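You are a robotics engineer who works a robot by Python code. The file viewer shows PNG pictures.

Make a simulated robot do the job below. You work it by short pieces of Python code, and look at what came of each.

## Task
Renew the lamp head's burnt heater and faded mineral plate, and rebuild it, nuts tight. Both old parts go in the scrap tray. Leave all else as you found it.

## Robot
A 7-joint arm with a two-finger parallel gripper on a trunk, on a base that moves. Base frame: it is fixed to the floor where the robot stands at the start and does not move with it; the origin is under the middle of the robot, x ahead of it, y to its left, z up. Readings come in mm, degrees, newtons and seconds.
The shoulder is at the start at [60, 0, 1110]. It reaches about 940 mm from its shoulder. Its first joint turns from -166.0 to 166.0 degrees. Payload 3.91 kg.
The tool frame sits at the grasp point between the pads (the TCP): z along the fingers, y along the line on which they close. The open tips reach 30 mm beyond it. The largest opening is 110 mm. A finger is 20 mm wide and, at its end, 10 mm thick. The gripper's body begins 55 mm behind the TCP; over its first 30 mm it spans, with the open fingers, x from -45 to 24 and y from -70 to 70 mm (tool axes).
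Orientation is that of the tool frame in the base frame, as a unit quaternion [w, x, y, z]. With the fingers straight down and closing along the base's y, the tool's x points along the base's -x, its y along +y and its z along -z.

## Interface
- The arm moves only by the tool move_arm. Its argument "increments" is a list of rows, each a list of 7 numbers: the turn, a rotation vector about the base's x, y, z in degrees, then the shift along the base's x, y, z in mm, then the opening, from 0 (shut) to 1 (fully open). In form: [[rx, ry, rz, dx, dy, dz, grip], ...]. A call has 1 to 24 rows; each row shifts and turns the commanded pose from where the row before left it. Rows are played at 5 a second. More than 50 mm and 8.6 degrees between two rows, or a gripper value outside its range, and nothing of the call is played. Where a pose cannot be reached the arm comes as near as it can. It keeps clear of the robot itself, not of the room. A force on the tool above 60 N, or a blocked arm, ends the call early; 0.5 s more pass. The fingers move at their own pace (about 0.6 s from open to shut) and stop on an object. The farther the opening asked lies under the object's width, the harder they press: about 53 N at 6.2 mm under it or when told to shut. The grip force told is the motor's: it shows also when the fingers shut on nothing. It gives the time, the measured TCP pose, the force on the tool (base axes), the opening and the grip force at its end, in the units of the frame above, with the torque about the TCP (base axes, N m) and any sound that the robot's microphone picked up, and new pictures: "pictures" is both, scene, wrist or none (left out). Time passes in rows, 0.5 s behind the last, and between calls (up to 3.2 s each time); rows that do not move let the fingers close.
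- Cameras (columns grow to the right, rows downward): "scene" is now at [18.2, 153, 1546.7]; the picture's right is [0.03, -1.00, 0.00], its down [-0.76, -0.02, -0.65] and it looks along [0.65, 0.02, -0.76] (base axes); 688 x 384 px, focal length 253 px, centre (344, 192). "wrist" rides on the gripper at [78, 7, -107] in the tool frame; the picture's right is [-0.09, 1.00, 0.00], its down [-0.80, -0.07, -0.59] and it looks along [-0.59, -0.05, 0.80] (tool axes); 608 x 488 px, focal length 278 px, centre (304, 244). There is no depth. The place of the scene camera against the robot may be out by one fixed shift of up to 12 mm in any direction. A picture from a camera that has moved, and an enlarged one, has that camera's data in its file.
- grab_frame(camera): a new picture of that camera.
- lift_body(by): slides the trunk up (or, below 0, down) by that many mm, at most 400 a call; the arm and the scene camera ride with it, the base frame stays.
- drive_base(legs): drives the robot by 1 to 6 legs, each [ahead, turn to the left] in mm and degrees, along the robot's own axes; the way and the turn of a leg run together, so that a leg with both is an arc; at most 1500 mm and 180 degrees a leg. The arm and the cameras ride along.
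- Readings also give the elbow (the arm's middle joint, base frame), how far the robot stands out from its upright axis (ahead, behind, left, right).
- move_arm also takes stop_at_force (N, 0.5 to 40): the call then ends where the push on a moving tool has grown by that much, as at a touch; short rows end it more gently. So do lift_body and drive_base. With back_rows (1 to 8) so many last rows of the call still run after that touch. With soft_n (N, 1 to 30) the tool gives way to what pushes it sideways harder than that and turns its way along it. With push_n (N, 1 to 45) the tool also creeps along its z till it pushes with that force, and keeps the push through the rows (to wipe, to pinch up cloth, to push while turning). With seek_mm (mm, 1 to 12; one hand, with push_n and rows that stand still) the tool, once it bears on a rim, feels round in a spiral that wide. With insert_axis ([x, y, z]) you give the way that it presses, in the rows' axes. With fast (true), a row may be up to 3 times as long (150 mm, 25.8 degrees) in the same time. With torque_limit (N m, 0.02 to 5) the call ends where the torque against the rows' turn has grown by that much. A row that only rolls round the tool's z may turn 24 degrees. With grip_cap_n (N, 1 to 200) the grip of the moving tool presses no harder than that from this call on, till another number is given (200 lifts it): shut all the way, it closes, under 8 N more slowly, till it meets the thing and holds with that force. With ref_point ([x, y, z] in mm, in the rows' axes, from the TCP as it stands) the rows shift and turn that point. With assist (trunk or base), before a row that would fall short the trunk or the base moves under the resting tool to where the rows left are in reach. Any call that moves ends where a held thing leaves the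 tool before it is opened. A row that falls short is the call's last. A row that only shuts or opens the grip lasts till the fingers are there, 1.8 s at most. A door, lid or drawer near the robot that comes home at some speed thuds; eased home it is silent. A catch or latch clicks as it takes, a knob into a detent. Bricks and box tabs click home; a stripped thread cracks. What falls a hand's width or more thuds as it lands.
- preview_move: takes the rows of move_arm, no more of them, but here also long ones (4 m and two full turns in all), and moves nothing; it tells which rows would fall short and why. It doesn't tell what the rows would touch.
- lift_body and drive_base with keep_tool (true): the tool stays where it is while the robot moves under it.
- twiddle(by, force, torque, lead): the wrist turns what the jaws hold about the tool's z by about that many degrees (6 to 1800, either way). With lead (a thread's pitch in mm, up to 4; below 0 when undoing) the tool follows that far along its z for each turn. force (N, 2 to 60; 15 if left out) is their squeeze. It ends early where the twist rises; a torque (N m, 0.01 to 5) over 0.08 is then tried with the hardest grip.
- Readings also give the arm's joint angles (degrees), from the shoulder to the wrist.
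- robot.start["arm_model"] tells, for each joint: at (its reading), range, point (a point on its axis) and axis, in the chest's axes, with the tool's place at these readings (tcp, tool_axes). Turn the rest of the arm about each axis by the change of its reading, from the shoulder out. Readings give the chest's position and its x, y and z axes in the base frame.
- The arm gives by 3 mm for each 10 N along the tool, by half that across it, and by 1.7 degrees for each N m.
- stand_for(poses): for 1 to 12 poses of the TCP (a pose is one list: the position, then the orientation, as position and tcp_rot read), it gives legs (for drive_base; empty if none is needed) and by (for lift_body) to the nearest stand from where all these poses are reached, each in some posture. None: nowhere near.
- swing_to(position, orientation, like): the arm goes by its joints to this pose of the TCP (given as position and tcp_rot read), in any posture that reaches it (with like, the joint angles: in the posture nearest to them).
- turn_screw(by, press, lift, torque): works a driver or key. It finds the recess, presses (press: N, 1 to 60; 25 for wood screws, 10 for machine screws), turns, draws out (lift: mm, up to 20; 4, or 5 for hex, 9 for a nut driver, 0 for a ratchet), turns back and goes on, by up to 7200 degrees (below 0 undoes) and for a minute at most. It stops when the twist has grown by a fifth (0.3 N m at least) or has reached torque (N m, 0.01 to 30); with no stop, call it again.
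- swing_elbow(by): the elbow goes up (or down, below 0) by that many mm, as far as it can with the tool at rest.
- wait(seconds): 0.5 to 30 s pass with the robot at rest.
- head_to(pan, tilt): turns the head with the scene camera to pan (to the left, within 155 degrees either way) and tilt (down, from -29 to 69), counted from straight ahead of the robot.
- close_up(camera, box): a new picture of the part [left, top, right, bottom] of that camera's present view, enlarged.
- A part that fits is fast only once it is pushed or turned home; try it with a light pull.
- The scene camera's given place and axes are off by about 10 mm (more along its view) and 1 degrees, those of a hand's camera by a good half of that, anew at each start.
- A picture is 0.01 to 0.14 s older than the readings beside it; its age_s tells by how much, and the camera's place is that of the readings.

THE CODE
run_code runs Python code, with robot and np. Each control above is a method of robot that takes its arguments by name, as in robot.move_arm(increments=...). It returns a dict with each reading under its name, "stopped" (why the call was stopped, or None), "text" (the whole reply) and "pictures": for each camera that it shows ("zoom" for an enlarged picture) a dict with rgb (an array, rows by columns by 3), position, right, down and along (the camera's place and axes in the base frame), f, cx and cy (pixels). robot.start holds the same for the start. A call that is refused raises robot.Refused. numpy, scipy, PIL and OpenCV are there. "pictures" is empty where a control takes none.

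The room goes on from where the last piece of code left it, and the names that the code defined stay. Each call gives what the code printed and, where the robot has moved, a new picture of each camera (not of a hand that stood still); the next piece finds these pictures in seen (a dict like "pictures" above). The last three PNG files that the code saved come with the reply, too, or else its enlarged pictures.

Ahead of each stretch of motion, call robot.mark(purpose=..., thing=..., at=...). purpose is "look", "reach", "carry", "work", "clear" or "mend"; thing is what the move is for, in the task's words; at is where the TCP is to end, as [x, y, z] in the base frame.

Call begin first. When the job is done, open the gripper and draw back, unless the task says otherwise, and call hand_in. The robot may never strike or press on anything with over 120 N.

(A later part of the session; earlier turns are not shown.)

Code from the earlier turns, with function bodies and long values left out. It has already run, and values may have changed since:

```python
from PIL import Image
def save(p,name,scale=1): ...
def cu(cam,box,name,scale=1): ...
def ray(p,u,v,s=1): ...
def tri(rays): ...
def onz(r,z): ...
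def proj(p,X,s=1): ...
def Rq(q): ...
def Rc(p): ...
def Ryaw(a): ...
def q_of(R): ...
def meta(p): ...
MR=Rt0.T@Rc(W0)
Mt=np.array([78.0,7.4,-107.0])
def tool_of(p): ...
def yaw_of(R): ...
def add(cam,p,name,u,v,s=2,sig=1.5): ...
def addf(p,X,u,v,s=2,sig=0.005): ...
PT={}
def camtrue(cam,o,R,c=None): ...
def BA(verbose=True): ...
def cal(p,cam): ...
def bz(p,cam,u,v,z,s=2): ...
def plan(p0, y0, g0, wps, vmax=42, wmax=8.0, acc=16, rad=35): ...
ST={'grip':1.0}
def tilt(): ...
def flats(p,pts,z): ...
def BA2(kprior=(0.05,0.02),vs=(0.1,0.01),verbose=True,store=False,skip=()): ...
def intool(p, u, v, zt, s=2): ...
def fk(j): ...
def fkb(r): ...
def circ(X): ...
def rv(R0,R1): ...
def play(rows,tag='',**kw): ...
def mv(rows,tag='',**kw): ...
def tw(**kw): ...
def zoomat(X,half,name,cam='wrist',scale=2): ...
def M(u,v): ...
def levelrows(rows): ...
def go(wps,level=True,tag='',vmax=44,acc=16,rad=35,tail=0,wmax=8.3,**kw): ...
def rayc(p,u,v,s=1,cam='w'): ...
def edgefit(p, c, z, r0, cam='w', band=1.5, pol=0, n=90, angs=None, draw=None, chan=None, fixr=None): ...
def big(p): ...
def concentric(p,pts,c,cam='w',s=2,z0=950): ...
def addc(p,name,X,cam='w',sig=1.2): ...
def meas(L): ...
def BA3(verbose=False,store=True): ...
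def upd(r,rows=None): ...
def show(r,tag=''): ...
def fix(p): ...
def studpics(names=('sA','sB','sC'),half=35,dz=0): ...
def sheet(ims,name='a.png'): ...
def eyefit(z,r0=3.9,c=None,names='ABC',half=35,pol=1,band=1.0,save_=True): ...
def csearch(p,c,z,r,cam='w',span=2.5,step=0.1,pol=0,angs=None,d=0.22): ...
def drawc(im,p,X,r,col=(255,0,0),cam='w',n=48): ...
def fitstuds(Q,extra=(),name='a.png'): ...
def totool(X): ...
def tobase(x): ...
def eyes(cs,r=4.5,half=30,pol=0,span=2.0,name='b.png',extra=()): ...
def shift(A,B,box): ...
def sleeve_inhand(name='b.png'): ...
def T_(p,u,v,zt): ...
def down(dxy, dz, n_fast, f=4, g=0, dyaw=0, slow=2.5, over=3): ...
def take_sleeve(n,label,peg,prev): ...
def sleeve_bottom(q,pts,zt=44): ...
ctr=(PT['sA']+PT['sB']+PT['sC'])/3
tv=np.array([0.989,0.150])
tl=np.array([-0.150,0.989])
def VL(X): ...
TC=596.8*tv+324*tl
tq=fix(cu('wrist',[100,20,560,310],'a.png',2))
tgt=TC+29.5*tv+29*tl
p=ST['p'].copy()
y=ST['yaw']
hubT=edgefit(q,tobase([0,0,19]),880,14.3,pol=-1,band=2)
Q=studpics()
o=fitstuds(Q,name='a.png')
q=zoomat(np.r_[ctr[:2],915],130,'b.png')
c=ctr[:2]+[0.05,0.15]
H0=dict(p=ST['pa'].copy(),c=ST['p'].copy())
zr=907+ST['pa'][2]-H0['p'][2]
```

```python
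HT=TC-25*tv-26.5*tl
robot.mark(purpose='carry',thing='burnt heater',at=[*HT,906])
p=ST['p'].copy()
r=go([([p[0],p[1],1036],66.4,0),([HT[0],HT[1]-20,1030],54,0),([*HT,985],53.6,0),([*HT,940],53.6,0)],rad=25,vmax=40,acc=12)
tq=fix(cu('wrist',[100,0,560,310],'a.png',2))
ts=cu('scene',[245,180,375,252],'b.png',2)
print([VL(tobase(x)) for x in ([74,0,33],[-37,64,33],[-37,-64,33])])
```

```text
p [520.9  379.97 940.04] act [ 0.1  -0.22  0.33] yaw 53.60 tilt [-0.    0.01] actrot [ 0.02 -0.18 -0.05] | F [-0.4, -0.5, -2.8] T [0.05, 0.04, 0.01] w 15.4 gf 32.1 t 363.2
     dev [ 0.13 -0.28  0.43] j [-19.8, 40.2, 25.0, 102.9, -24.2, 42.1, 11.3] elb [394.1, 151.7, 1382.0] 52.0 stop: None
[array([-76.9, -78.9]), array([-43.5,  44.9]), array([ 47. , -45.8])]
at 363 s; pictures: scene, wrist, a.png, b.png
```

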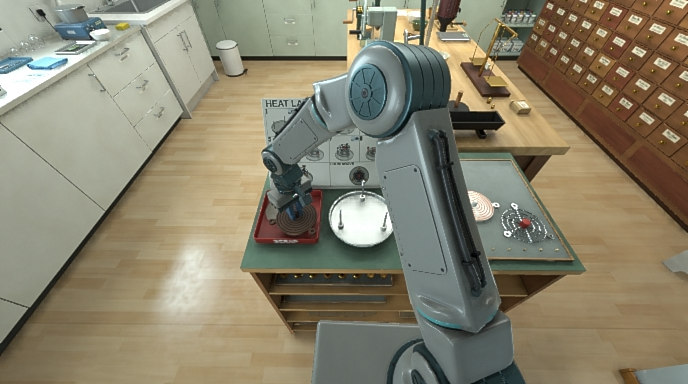

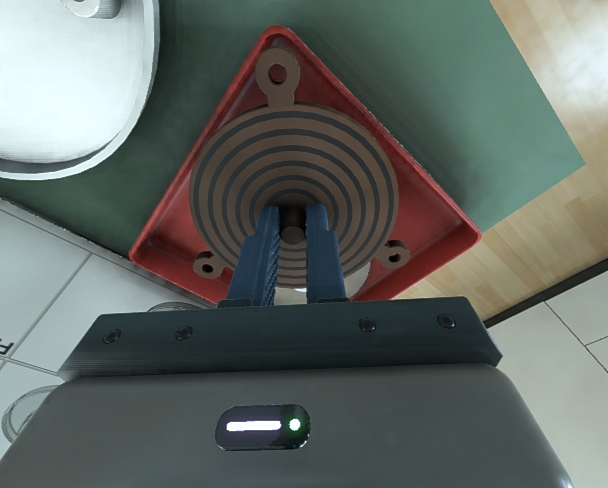

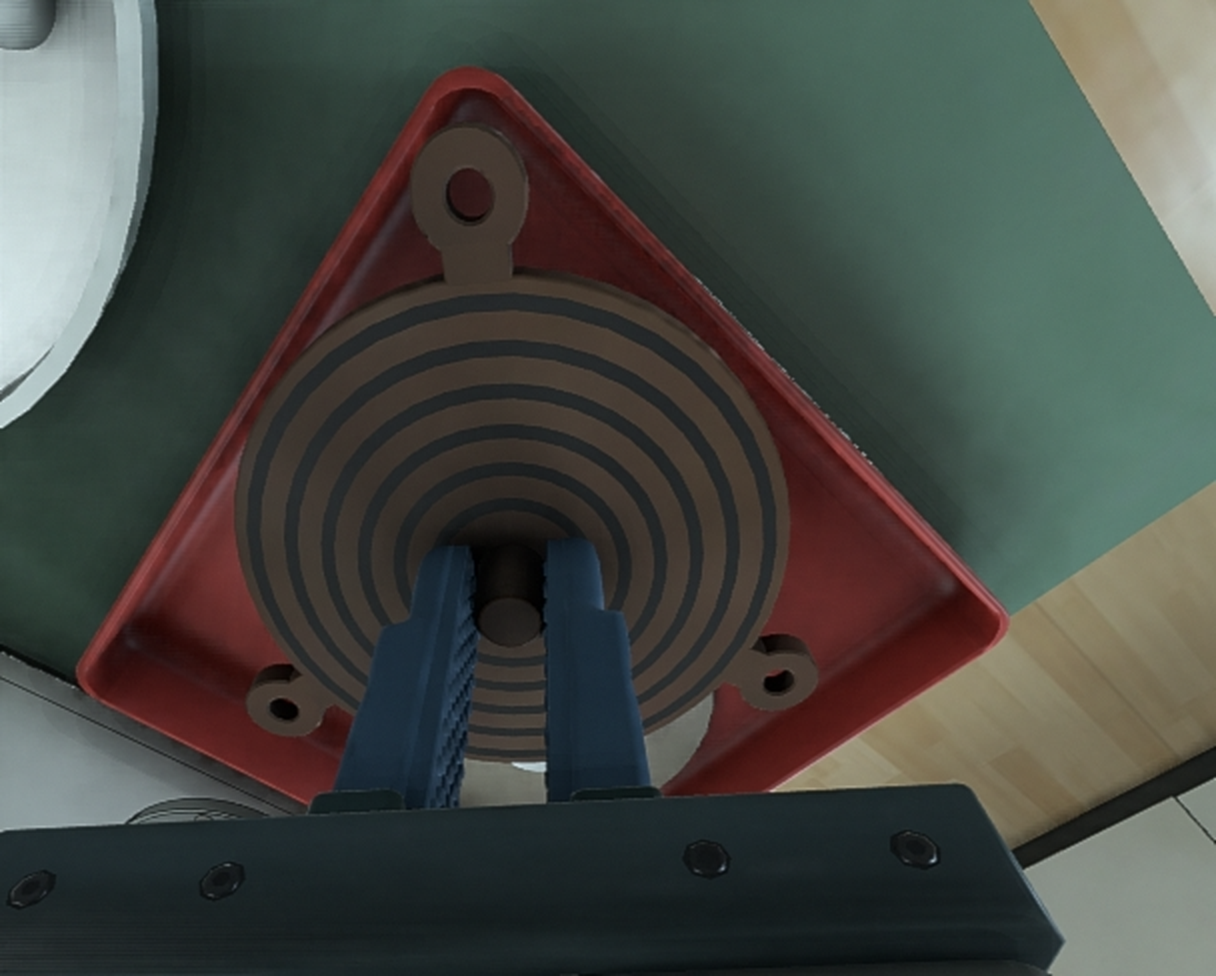

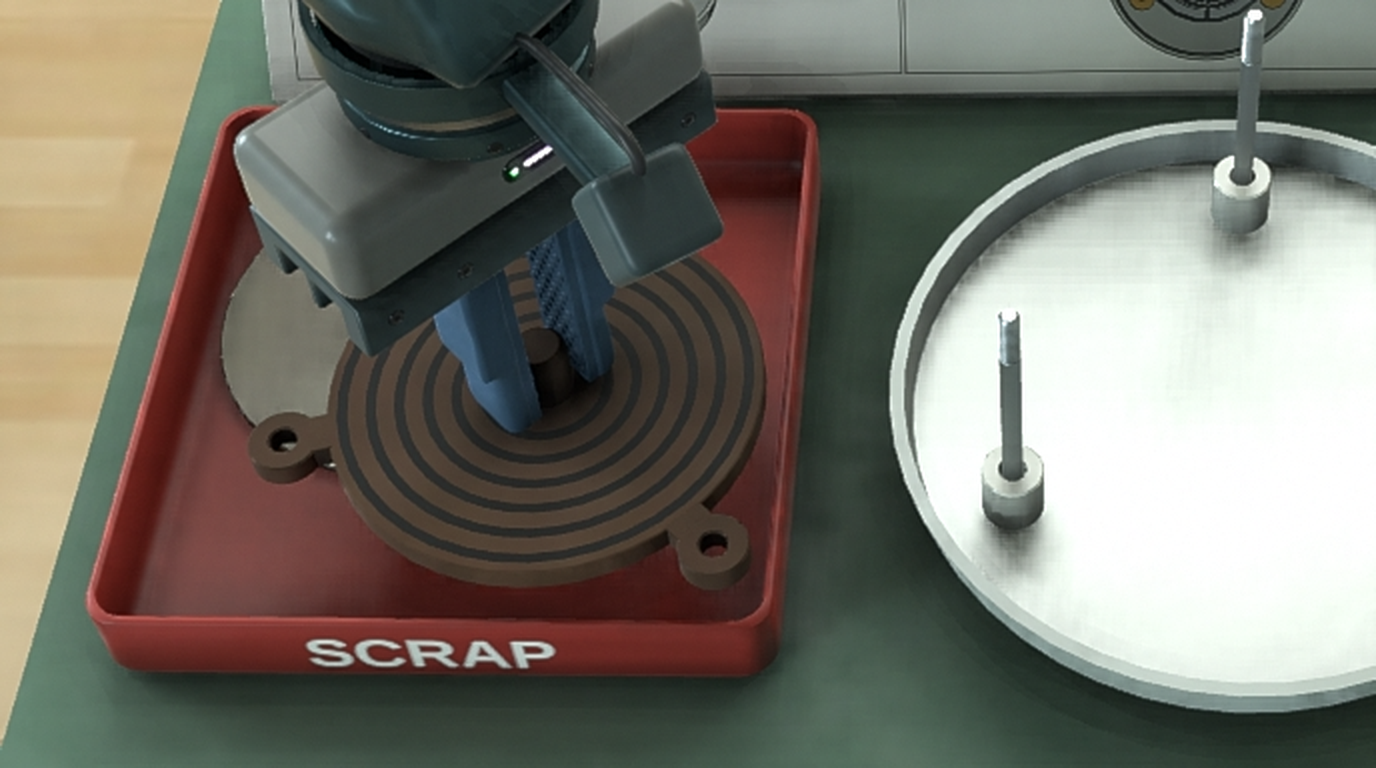

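```python
print('right',[VL(bz(tq,'w',u,v,891)) for u,v in ((432,122),(108,640))],'front',[VL(bz(tq,'w',u,v,891)) for u,v in ((512,110),(985,603))])
r=down((0,0),ST['p'][2]-906,0,f=5,over=4)
```

```text
right [array([-79.7, -90.5]), array([ 70.5, -90.6])] front [array([-90.2, -80.8]), array([-89.7,  77.7])]
 p [520.99 380.14 907.22] act [0.11 0.2  0.  ] yaw 53.59 tilt [-0.01  0.05] actrot [ 0.01 -0.09 -0.01] | F [-0.2, -0.4, -1.4] T [0.01, 0.0, 0.0] w 15.4 gf 32.2 t 365.5
     dev [0.3  0.55 5.23] j [-21.3, 43.6, 23.0, 103.0, -25.9, 38.5, 12.6] elb [404.9, 164.1, 1365.1] 51.0 stop: stopped in row 9: the force on the tool changed by as much as was asked; the commanded pose now lies on the row's line, as far along as the tool got
at 366 s; pictures: scene, wrist
```

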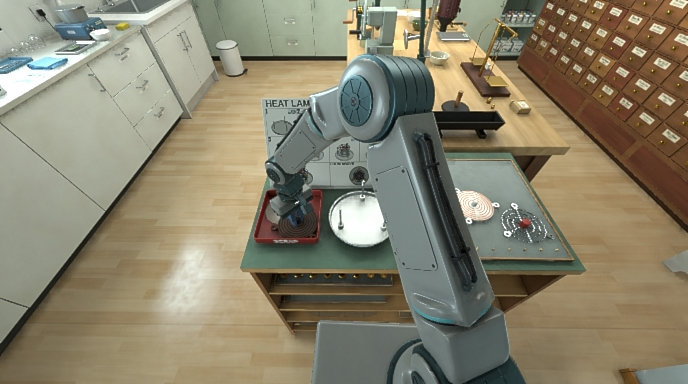

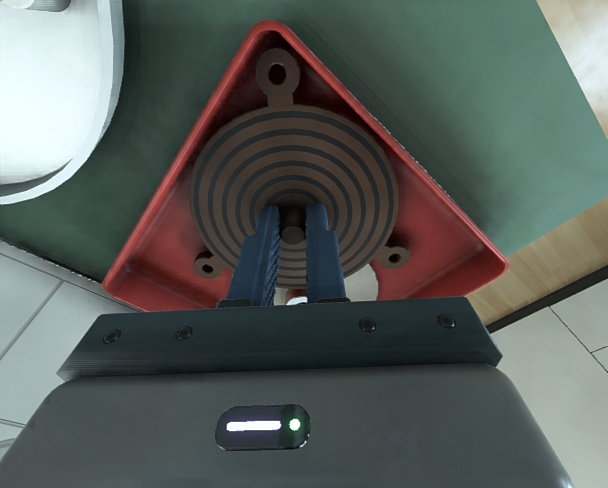

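```python
p=ST['p'].copy();y=ST['yaw']
robot.mark(purpose='clear',thing='burnt heater',at=[p[0],p[1],940])
mv([[0,0,0,0,0,-0.7,0],[0,0,0,0,0,0,30],[0,0,0,0,0,0,30]])
hc=(PT['hA']+PT['hB']+PT['hC'])/3;print(hc,PT['hpin'])
robot.mark(purpose='reach',thing='new heater',at=[*hc[:2],905.2])
go([([p[0],p[1],985],y,30),([540,310,1028],58,30),([620,30,1028],85,30),([*hc[:2],985],99.25,30),([*hc[:2],935],99.25,30)],rad=40,vmax=48,acc=18)
EH=eyes({n:PT['h'+n] for n in 'BAC'},name='a.png')
ts=cu('scene',[245,180,405,255],'b.png',2)
```

```text
p [521.08 379.94 906.71] act [ 0.12 -0.29  0.09] yaw 53.61 tilt [ 0.02 -0.03] actrot [-0.05  0.18  0.05] | F [-0.03, 0.08, 0.16] T [0.03, -0.01, 0.04] w 30.1 gf 0.0 t 366.4
     dev [ 0.32 -0.74  0.36] j [-20.9, 43.9, 23.4, 102.7, -25.6, 39.0, 12.0] elb [406.6, 161.4, 1366.1] 51.0 stop: None
[ 679.74 -170.21  872.68] [ 679.66 -170.33  892.04]
 p [ 679.7  -170.2   934.89] act [-0.32  0.01 -0.52] yaw 99.25 tilt [-0.  0.] actrot [ 0.02 -0.05  0.08] | F [-0.4, 0.2, -0.1] T [0.02, -0.03, 0.0] w 30.1 gf 0.1 t 370.3
     dev [-0.41  0.02 -0.72] j [46.6, 46.1, 29.1, 94.4, -28.5, 47.0, -97.6] elb [400.3, -161.9, 1351.7] 51.0 stop: None
B [ 692.06 -242.36  872.69] tool [73.29 -0.75 61.66] 1.86
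A [ 610.72 -142.68  872.71] tool [-38.26  63.35  61.62] 1.97
C [ 737.78 -122.08  872.64] tool [-37.98 -65.37  61.81] 2.36
at 370 s; pictures: scene, wrist, a.png, b.png
```

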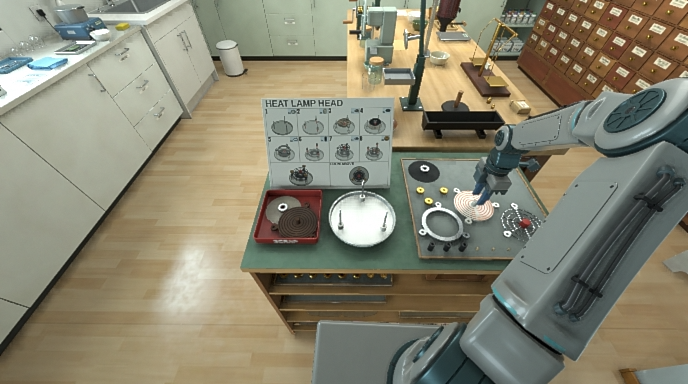

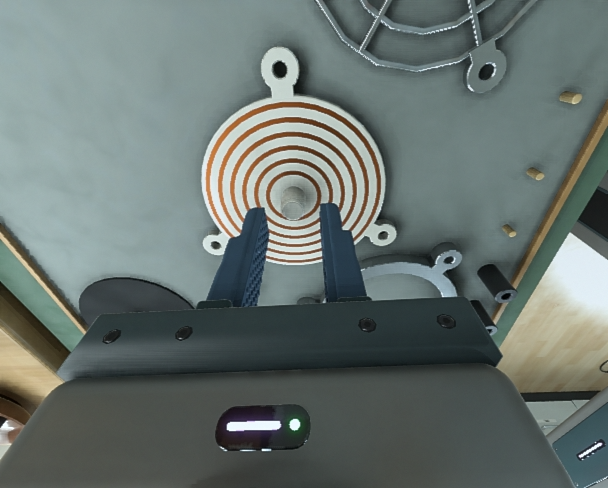

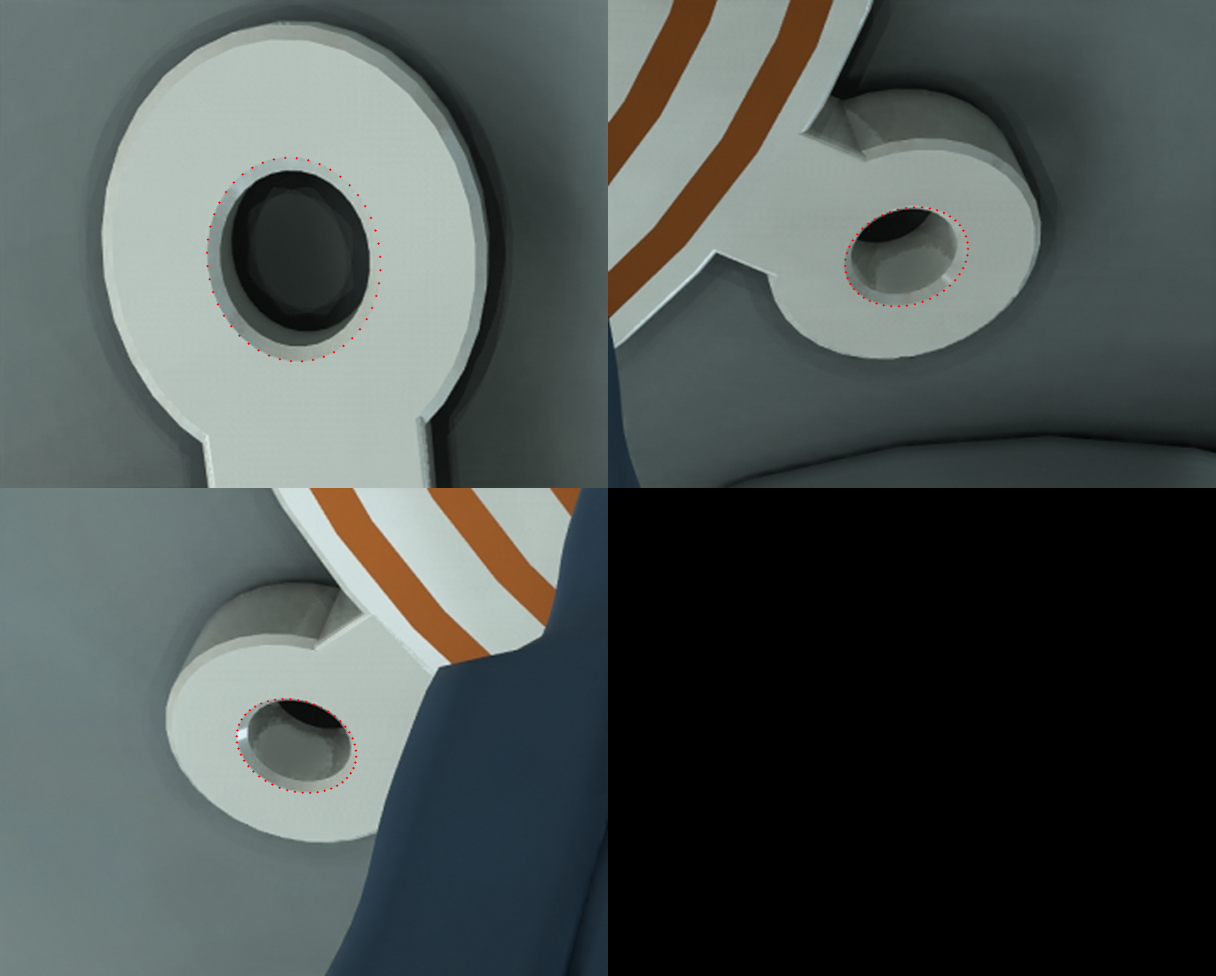

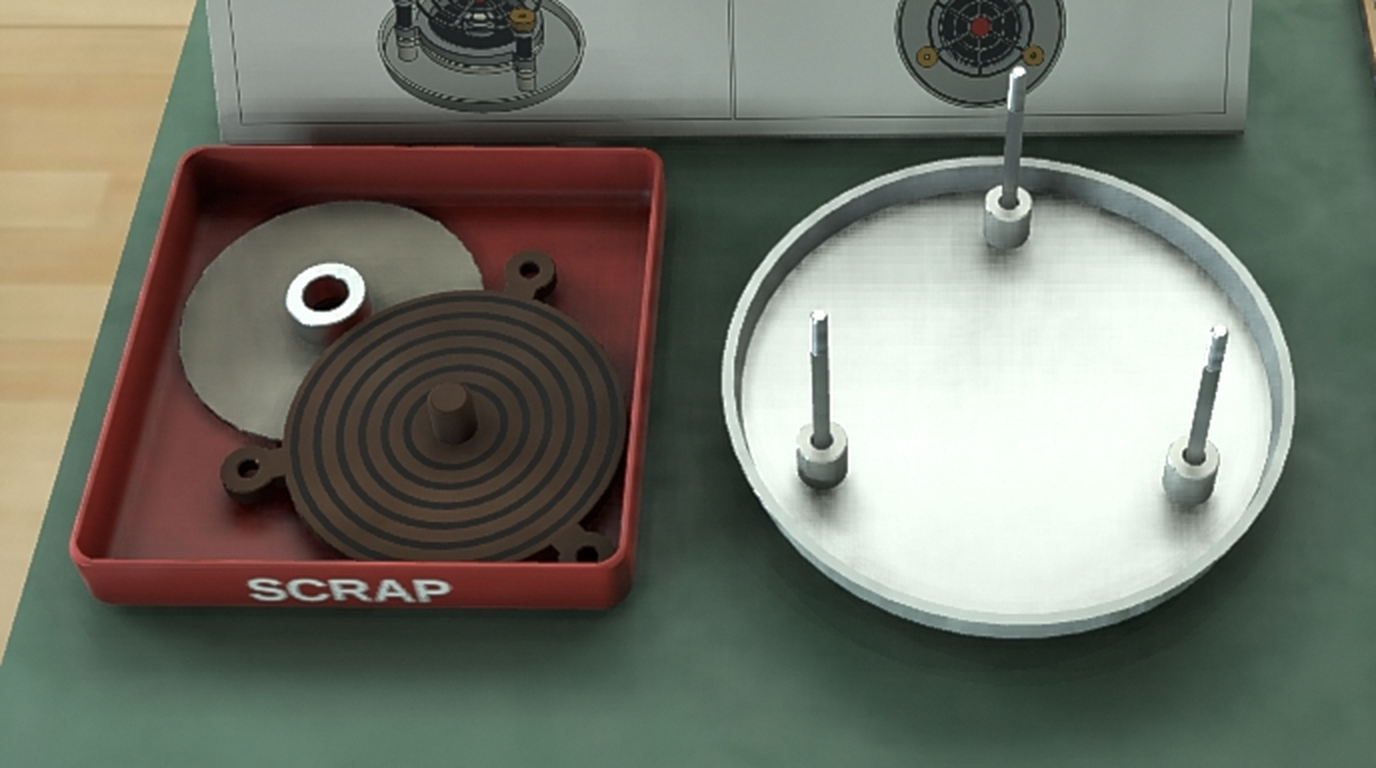

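```python
SIDE=128.0
def tripose(E):
    # level triangle in the tool frame: depth from its size
    o=camtrue('w',Mt,MR)[0];X=np.array([totool(E[n]) for n in E]);z=X[:,2].mean()
    X=np.array([o+(x-o)*(z-o[2])/(x[2]-o[2]) for x in X])
    s=[np.linalg.norm(X[i]-X[i-1]) for i in range(3)];X=o+(X-o)*SIDE/np.mean(s)
    c=X.mean(0);d=X-c;a=np.degrees(np.angle(np.exp(3j*np.arctan2(d[:,1],d[:,0])).mean()))/3
    print('tri centre',c,'angle %.2f'%a,'sides',np.array(s)*SIDE/np.mean(s),'first',X[0]);return c,a,X
c,a,X=tripose(EH);tg=tobase(c);print(tg)
tg=tg[:2]-0.5*(ST['pa']-ST['p'])[:2]*0
r=go([([*tg,905.2],99.25,28)],vmax=16,acc=8)
r=mv([[0,0,0,0,0,0,0]],grip_cap_n=45)
EH=eyes({n:tobase(x) for n,x in zip('ABC',([74,0,32.3],[-37,64,32.3],[-37,-64,32.3]))},name='a.png')
HC,HA,HX=tripose(EH)
```

```text
tri centre [-0.53 -0.83 60.82] angle 0.15 sides [127.91 128.06 128.03] first [73.35 -0.68 60.82]
[ 680.16 -169.51  873.56]
 p [ 680.4  -169.53  905.23] act [ 0.35 -0.03  0.03] yaw 99.24 tilt [ 0.   -0.04] actrot [-0.    0.08 -0.02] | F [0.8, -0.3, 0.5] T [0.02, 0.03, -0.03] w 28.4 gf 0.0 t 371.4
     dev [ 0.89 -0.09  0.08] j [45.3, 49.0, 27.5, 94.0, -29.8, 44.6, -96.4] elb [411.6, -164.7, 1336.8] 51.0 stop: None
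 p [ 680.33 -169.48  905.13] act [-0.12  0.07 -0.13] yaw 99.22 tilt [-0.   -0.07] actrot [ 0.01  0.07 -0.04] | F [-0.39, -0.21, 0.07] T [-0.22, -0.01, -0.03] w 14.9 gf 44.5 t 372.4
     dev [-0.31  0.18 -0.34] j [45.3, 49.0, 27.4, 94.2, -29.8, 44.4, -96.3] elb [410.2, -164.6, 1338.1] 51.0 stop: None
A [ 691.85 -242.49  872.65] tool [74.03  0.1  32.3 ] 1.87
B [ 610.74 -143.15  872.87] tool [-36.99  64.31  32.3 ] 2.13
C [ 737.37 -122.43  872.58] tool [-37.23 -64.01  32.3 ] 2.77
tri centre [ 0.15  0.16 31.94] angle -0.07 sides [128.08 127.93 127.99] first [74.06  0.13 31.94]
at 372 s; pictures: scene, wrist, a.png
```

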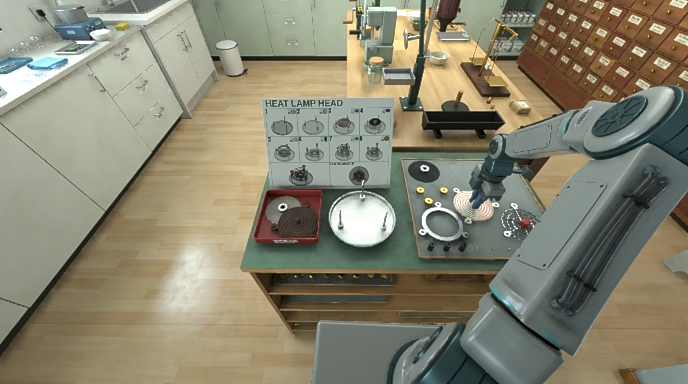

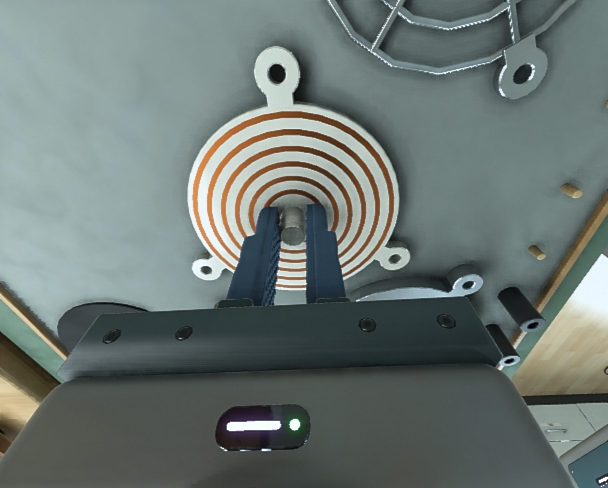

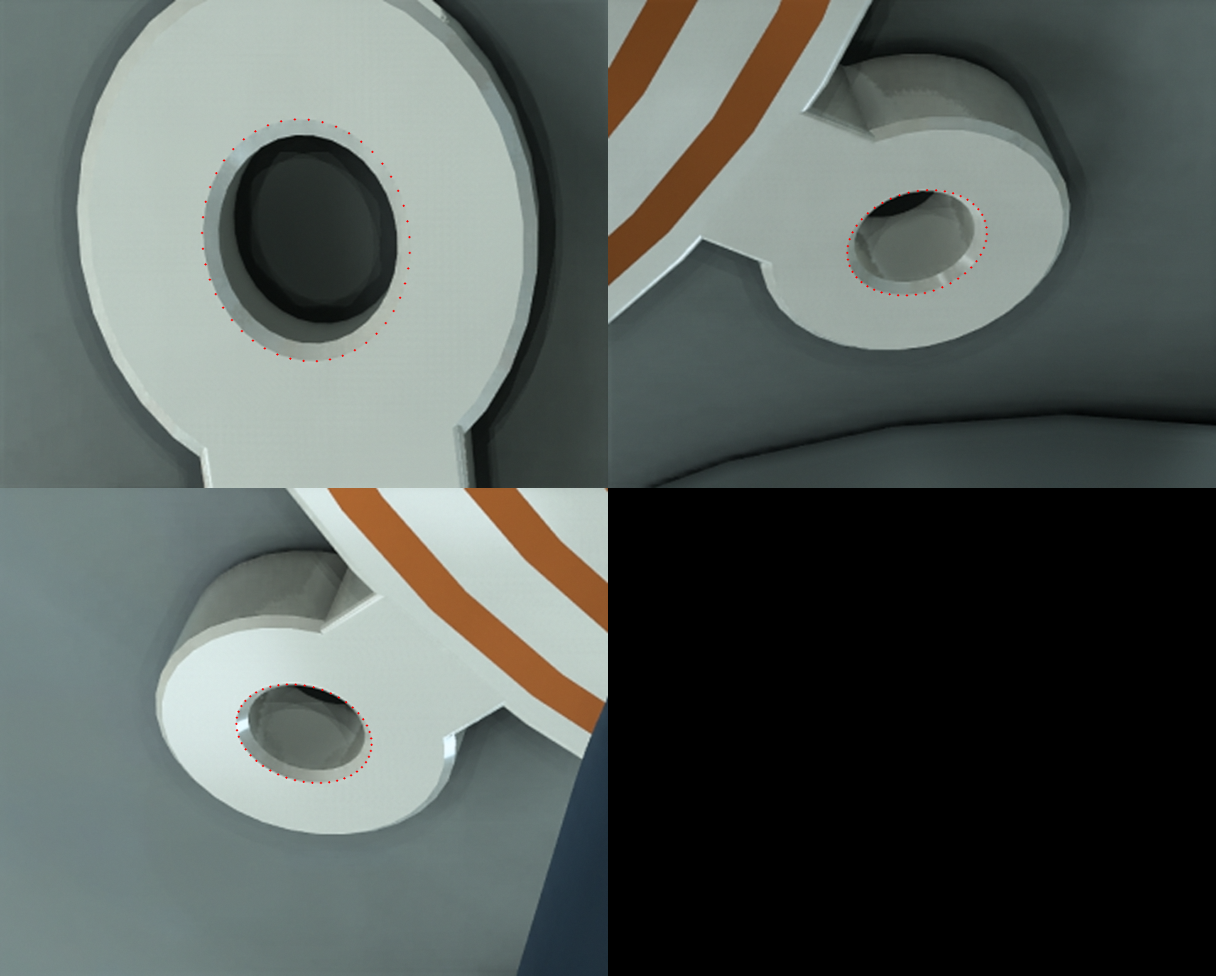

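```python
VV=BA3();ctr=(PT['sA']+PT['sB']+PT['sC'])/3
d=np.array([PT[k]-ctr for k in ('sA','sB','sC')]);SY=np.degrees(np.angle(np.exp(3j*np.arctan2(d[:,1],d[:,0])).mean()))/3+60;print(ctr,SY)
robot.mark(purpose='carry',thing='new heater',at=[*ctr[:2],939])
p=ST['p'].copy();y=ST['yaw']
r=go([([p[0],p[1],975],y,0),([625,5,1032],82,0),([*ctr[:2],1034],SY,0),([*ctr[:2],1015],SY,0)],rad=35,vmax=36,acc=9,tail=1)
EH=eyes({n:tobase(x) for n,x in zip('ABC',HX)},name='a.png',half=36)
HC,HA,HX=tripose(EH)
Q=studpics(('sA',));o=fitstuds(Q,name='b.png')
print('hole A - stud A',tobase(HX[0])-o['sA'])
ts=cu('scene',[325,172,400,248],'c.png',2)
```

```text
cost 37.6 rms 0.52 w [ 5.18 -4.96 -8.01 -0.14  0.25 -0.59] [0.23 0.33 0.52 0.06 0.05 0.06] s [-1.17  9.38 19.59  0.76 -0.66 -0.26]
 bad [('hC', 2, 1.4), ('hB', 4, 1.0), ('hpin', 0, 1.0), ('hpin', 7, 1.0), ('nA', 1, 0.9)] fing [ 0.13  0.02 -0.88 -0.03  0.42  0.46 -0.81  0.27  0.42 -0.07 -1.06  0.06  0.46  0.68  0.49 -0.07 -1.11 -0.08  0.53  0.48]
  view w [ 525.31  117.25 1096.36] [-0.06 -0.53 -0.26 -0.04  0.01 -0.09]
  view w [ 524.57  116.45 1082.06] [-0.07 -0.31  0.13 -0.01  0.    0.02]
  {'cardBR': [721.59, 104.06, 860.76], 'hA': [610.56, -143.94, 872.75], 'hB': [691.53, -243.24, 872.74], 'hC': [737.06, -123.56, 872.69], 'hpin': [679.64, -170.37, 892.09], 'nA': [533.48, 117.2, 972.52], 'nB': [519.23, 244.5, 972.52], 'nC': [636.43, 193.16, 972.5], 'peg0': [496.85, -21.58, 874.32], 'peg3': [516.14, -155.0, 874.34], 'plate': [821.69, -17.58, 881.55], 'sA': [533.47, 117.39, 970.38], 'sB': [519.15, 244.5, 970.44], 'sC': [636.43, 193.32, 970.45]}
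[563.02 185.07 970.42] 66.41853699518978
 p [ 562.99  184.97 1015.01] act [-0.23 -0.86  0.07] yaw 66.42 tilt [-0.01  0.  ] actrot [ 0.16 -0.01  0.12] | F [1.2, 0.1, -2.2] T [-0.03, -0.01, -0.01] w 14.9 gf 44.4 t 376.2
     dev [-0.29 -1.11  0.09] j [9.9, 24.3, 31.1, 116.3, -17.6, 43.9, -27.7] elb [346.5, 21.6, 1448.3] 51.0 stop: None
A [533.05 116.33 982.94] tool [74.09  0.24 31.94] 1.51
B [518.47 243.5  983.3 ] tool [-36.76  64.25  31.94] 2.22
C [635.98 192.57 983.18] tool [-36.82 -63.83  31.94] 2.84
tri centre [ 0.21  0.23 31.88] angle -0.00 sides [128.03 127.95 128.02] first [74.1   0.25 31.88]
sA [0.23 0.5  0.  ] 0.96
hole A - stud A [-0.65 -1.56 12.62]
at 376 s; pictures: scene, wrist, a.png, b.png, c.png
```

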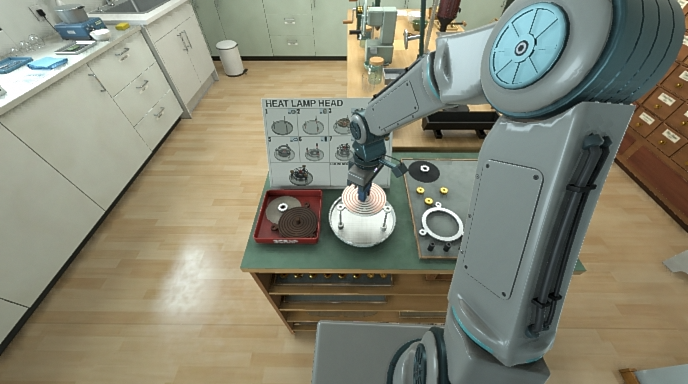

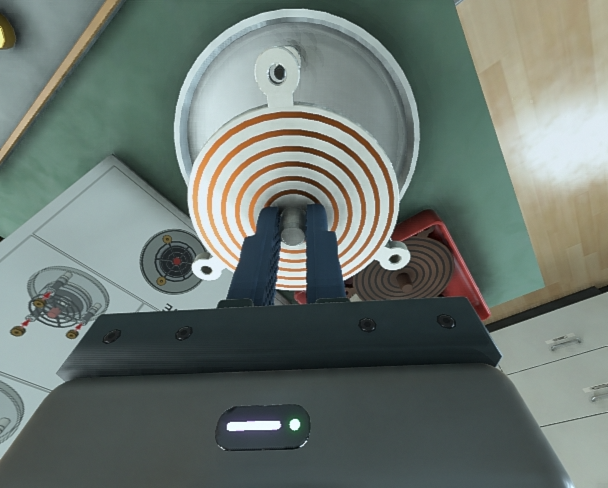

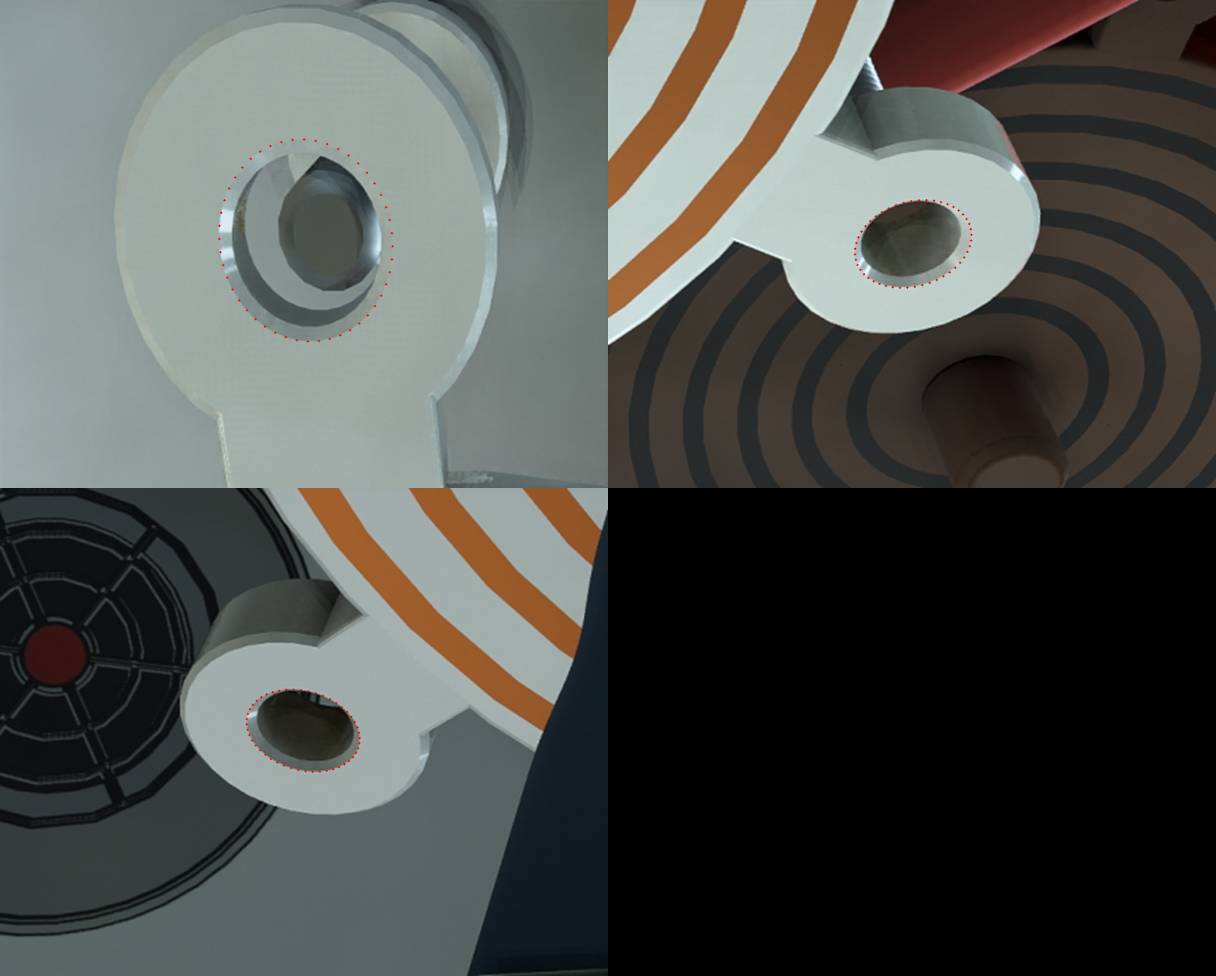

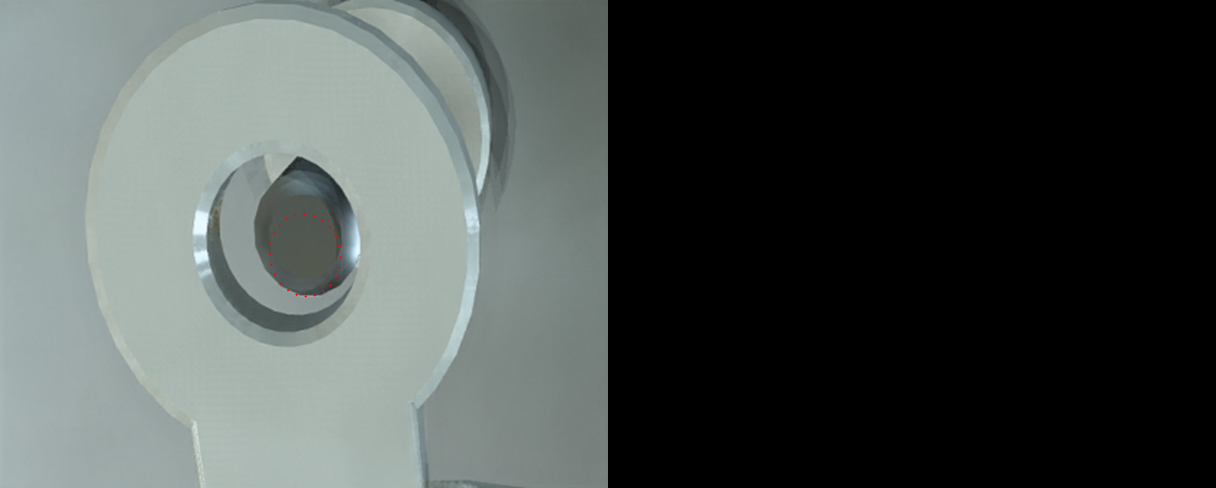

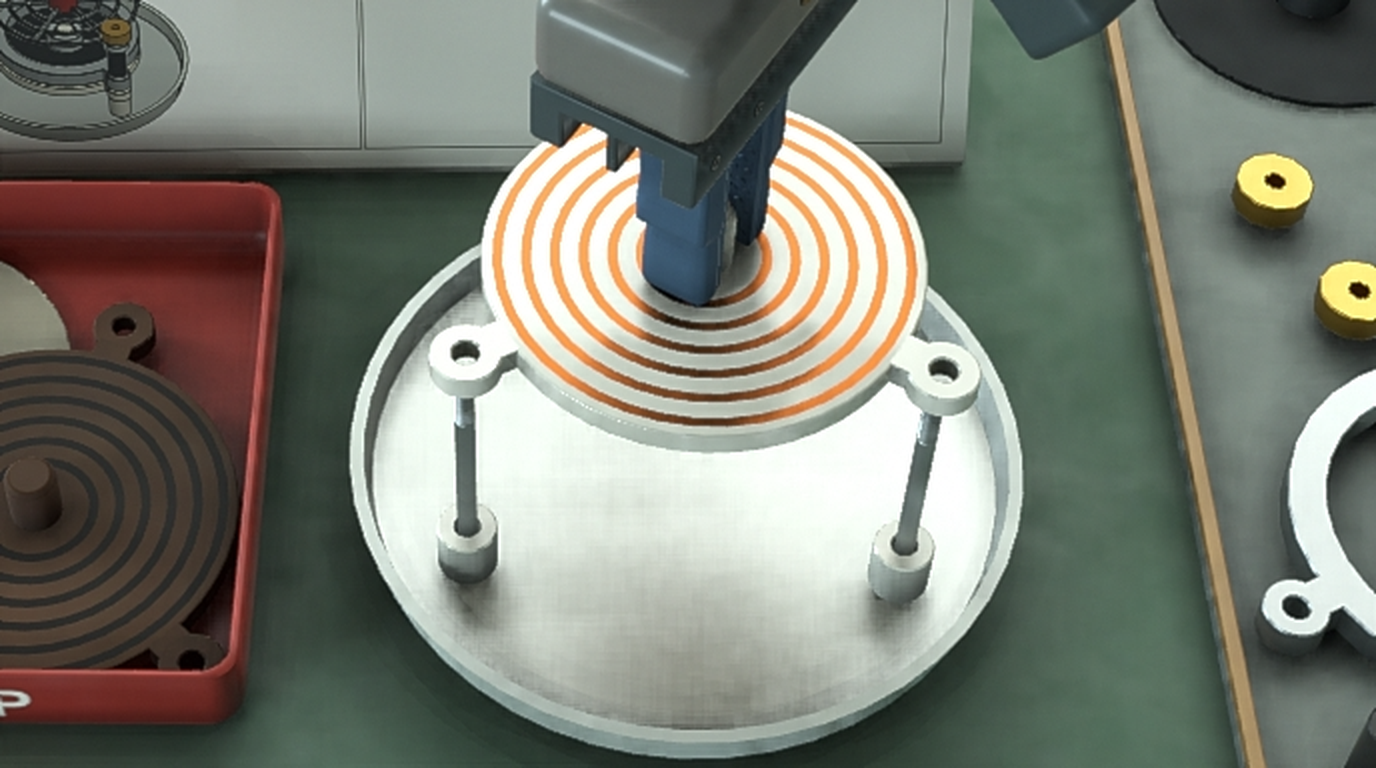

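```python
st=bz(Q['sA'],'w',606,476,PT['sA'][2]);e=st-tobase(HX[0]);print(e)
cor=e[:2]*0.8
rows=[[0,0,0,cor[0]/2,cor[1]/2,-1.5,0],[0,0,0,cor[0]/2,cor[1]/2,-2,0]]+[[0,0,0,0,0,-2.5,0]]*3+[[0,0,0,0,0,-5,0]]*12+[[0,0,0,0,0,-2.5,0]]*4
r=mv(rows,stop_at_force=6)
zr=tobase(HX[0])[2]
q=zoomat(np.r_[ctr[:2],zr],150,'a.png')
```

```text
[  0.33   0.79 -12.62]
 p [563.25 185.6  938.64] act [-0.02 -0.02  0.  ] yaw 66.46 tilt [-0.05  0.01] actrot [ 0.09 -0.01  0.08] | F [0.1, 0.0, -1.9] T [-0.04, 0.02, -0.03] w 14.9 gf 44.8 t 381.1
     dev [-0.04 -0.04  4.63] j [5.7, 32.9, 26.4, 118.4, -25.3, 34.0, -21.2] elb [392.5, 36.1, 1415.7] 51.0 stop: stopped in row 21: the force on the tool changed by as much as was asked; the commanded pose now lies on the row's line, as far along as the tool got
at 381 s; pictures: scene, wrist, a.png
```

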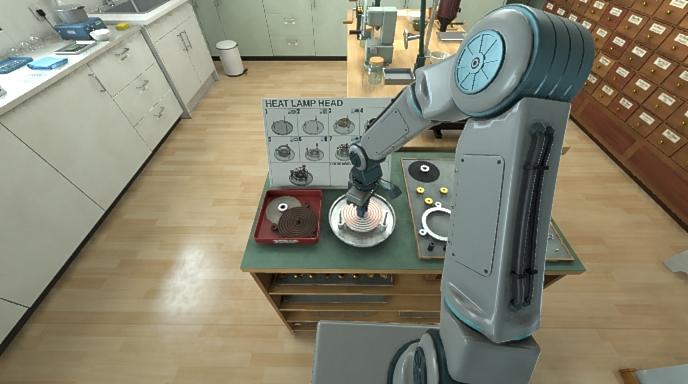

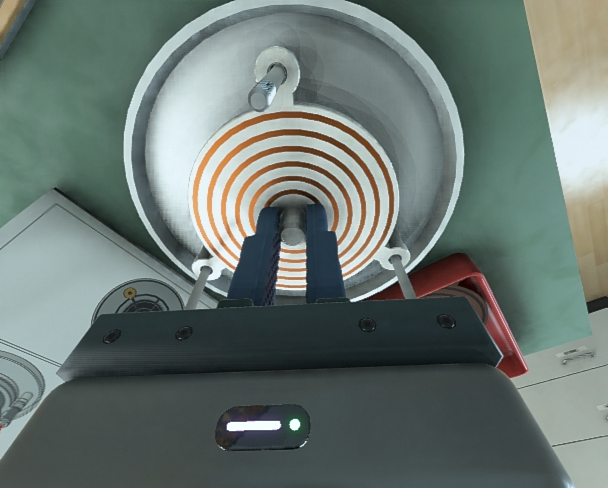

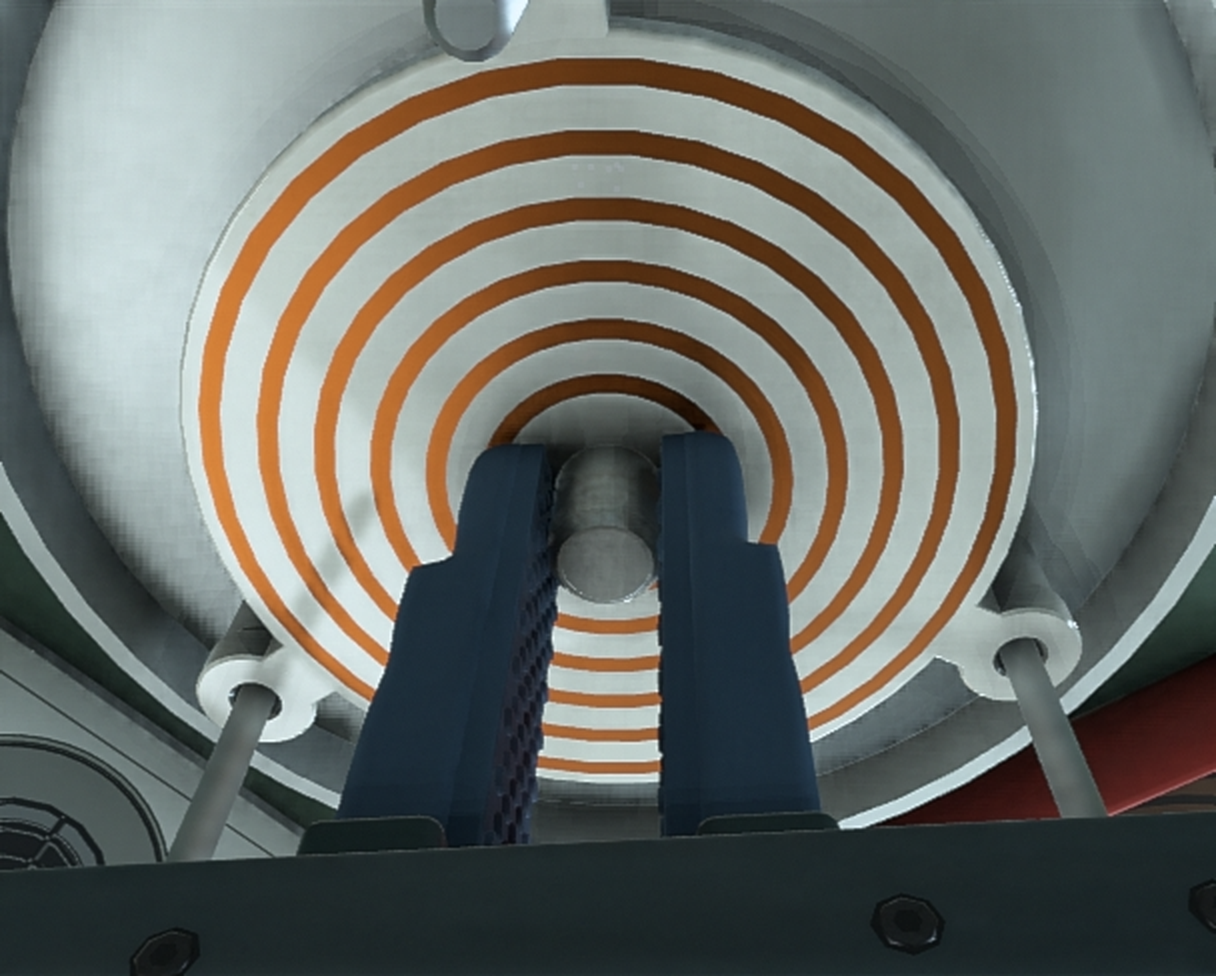

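```python
p=ST['p'].copy();y=ST['yaw']
robot.mark(purpose='clear',thing='new heater',at=[p[0],p[1],1000])
mv([[0,0,0,0,0,-0.4,0],[0,0,0,0,0,0,30],[0,0,0,0,0,0,30]])
EN=eyes({n:np.r_[PT['s'+n][:2],906.9] for n in 'BC'},name='b.png')
pl=PT['plate'][:2]
wps=[([p[0],p[1],1030],y,36),([690,45,1020],58,44),([*pl,975],50,44),([*pl,925],50,44)]
rows=plan(ST['p'],ST['yaw'],ST['grip'],[(a,b,c/110) for a,b,c in wps]+[([*pl,899.5],50,0.4)],rad=25)
print(robot.preview_move(increments=rows)['text'])
robot.mark(purpose='reach',thing='new mineral plate',at=[*pl,899.5])
go(wps,rad=25)
q=zoomat(PT['plate'],50,None);im=big(q)
for z in (880.5,881.5,882.5): res=edgefit(q,PT['plate'],z,14.3,pol=-1,band=2,draw=im if z==881.5 else None);print(res,totool(res[0]))
Image.fromarray(im).save('a.png')
```

```text
p [563.32 185.72 938.5 ] act [0.11 0.18 0.13] yaw 66.49 tilt [-0.08  0.02] actrot [ 0.08 -0.03  0.08] | F [0.23, -0.02, 0.16] T [0.0, -0.02, -0.02] w 30.0 gf 0.0 t 381.9
     dev [0.27 0.46 0.5 ] j [5.6, 32.9, 26.4, 118.3, -25.3, 34.0, -21.2] elb [391.5, 34.3, 1412.3] 51.0 stop: None
B [519.05 245.07 906.9 ] tool [-36.56  64.24  31.85] 2.54
C [636.33 194.11 906.9 ] tool [-36.43 -63.64  31.82] 2.84
every row is in reach
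 p [821.57 -17.53 925.03] act [-0.99  0.44  0.12] yaw 50.01 tilt [-0.   -0.01] actrot [0.04 0.25 0.21] | F [-0.8, 0.2, -0.3] T [-0.01, 0.01, 0.01] w 43.4 gf 0.0 t 385.2
     dev [-1.28  0.56  0.17] j [19.4, 60.1, 19.8, 62.6, -19.6, 60.6, -42.4] elb [498.6, -47.2, 1272.6] 51.0 stop: None
(array([822.57, -16.47, 880.5 ]), np.float64(14.581932315367322), 79, 90) [-1.86 -1.31 44.64]
(array([822.14, -16.84, 881.5 ]), np.float64(14.48804740301564), 79, 90) [-1.3  -1.22 43.64]
(array([821.71, -17.22, 882.5 ]), np.float64(14.394701537113669), 79, 90) [-0.73 -1.13 42.64]
at 385 s; pictures: scene, wrist, b.png, a.png
```

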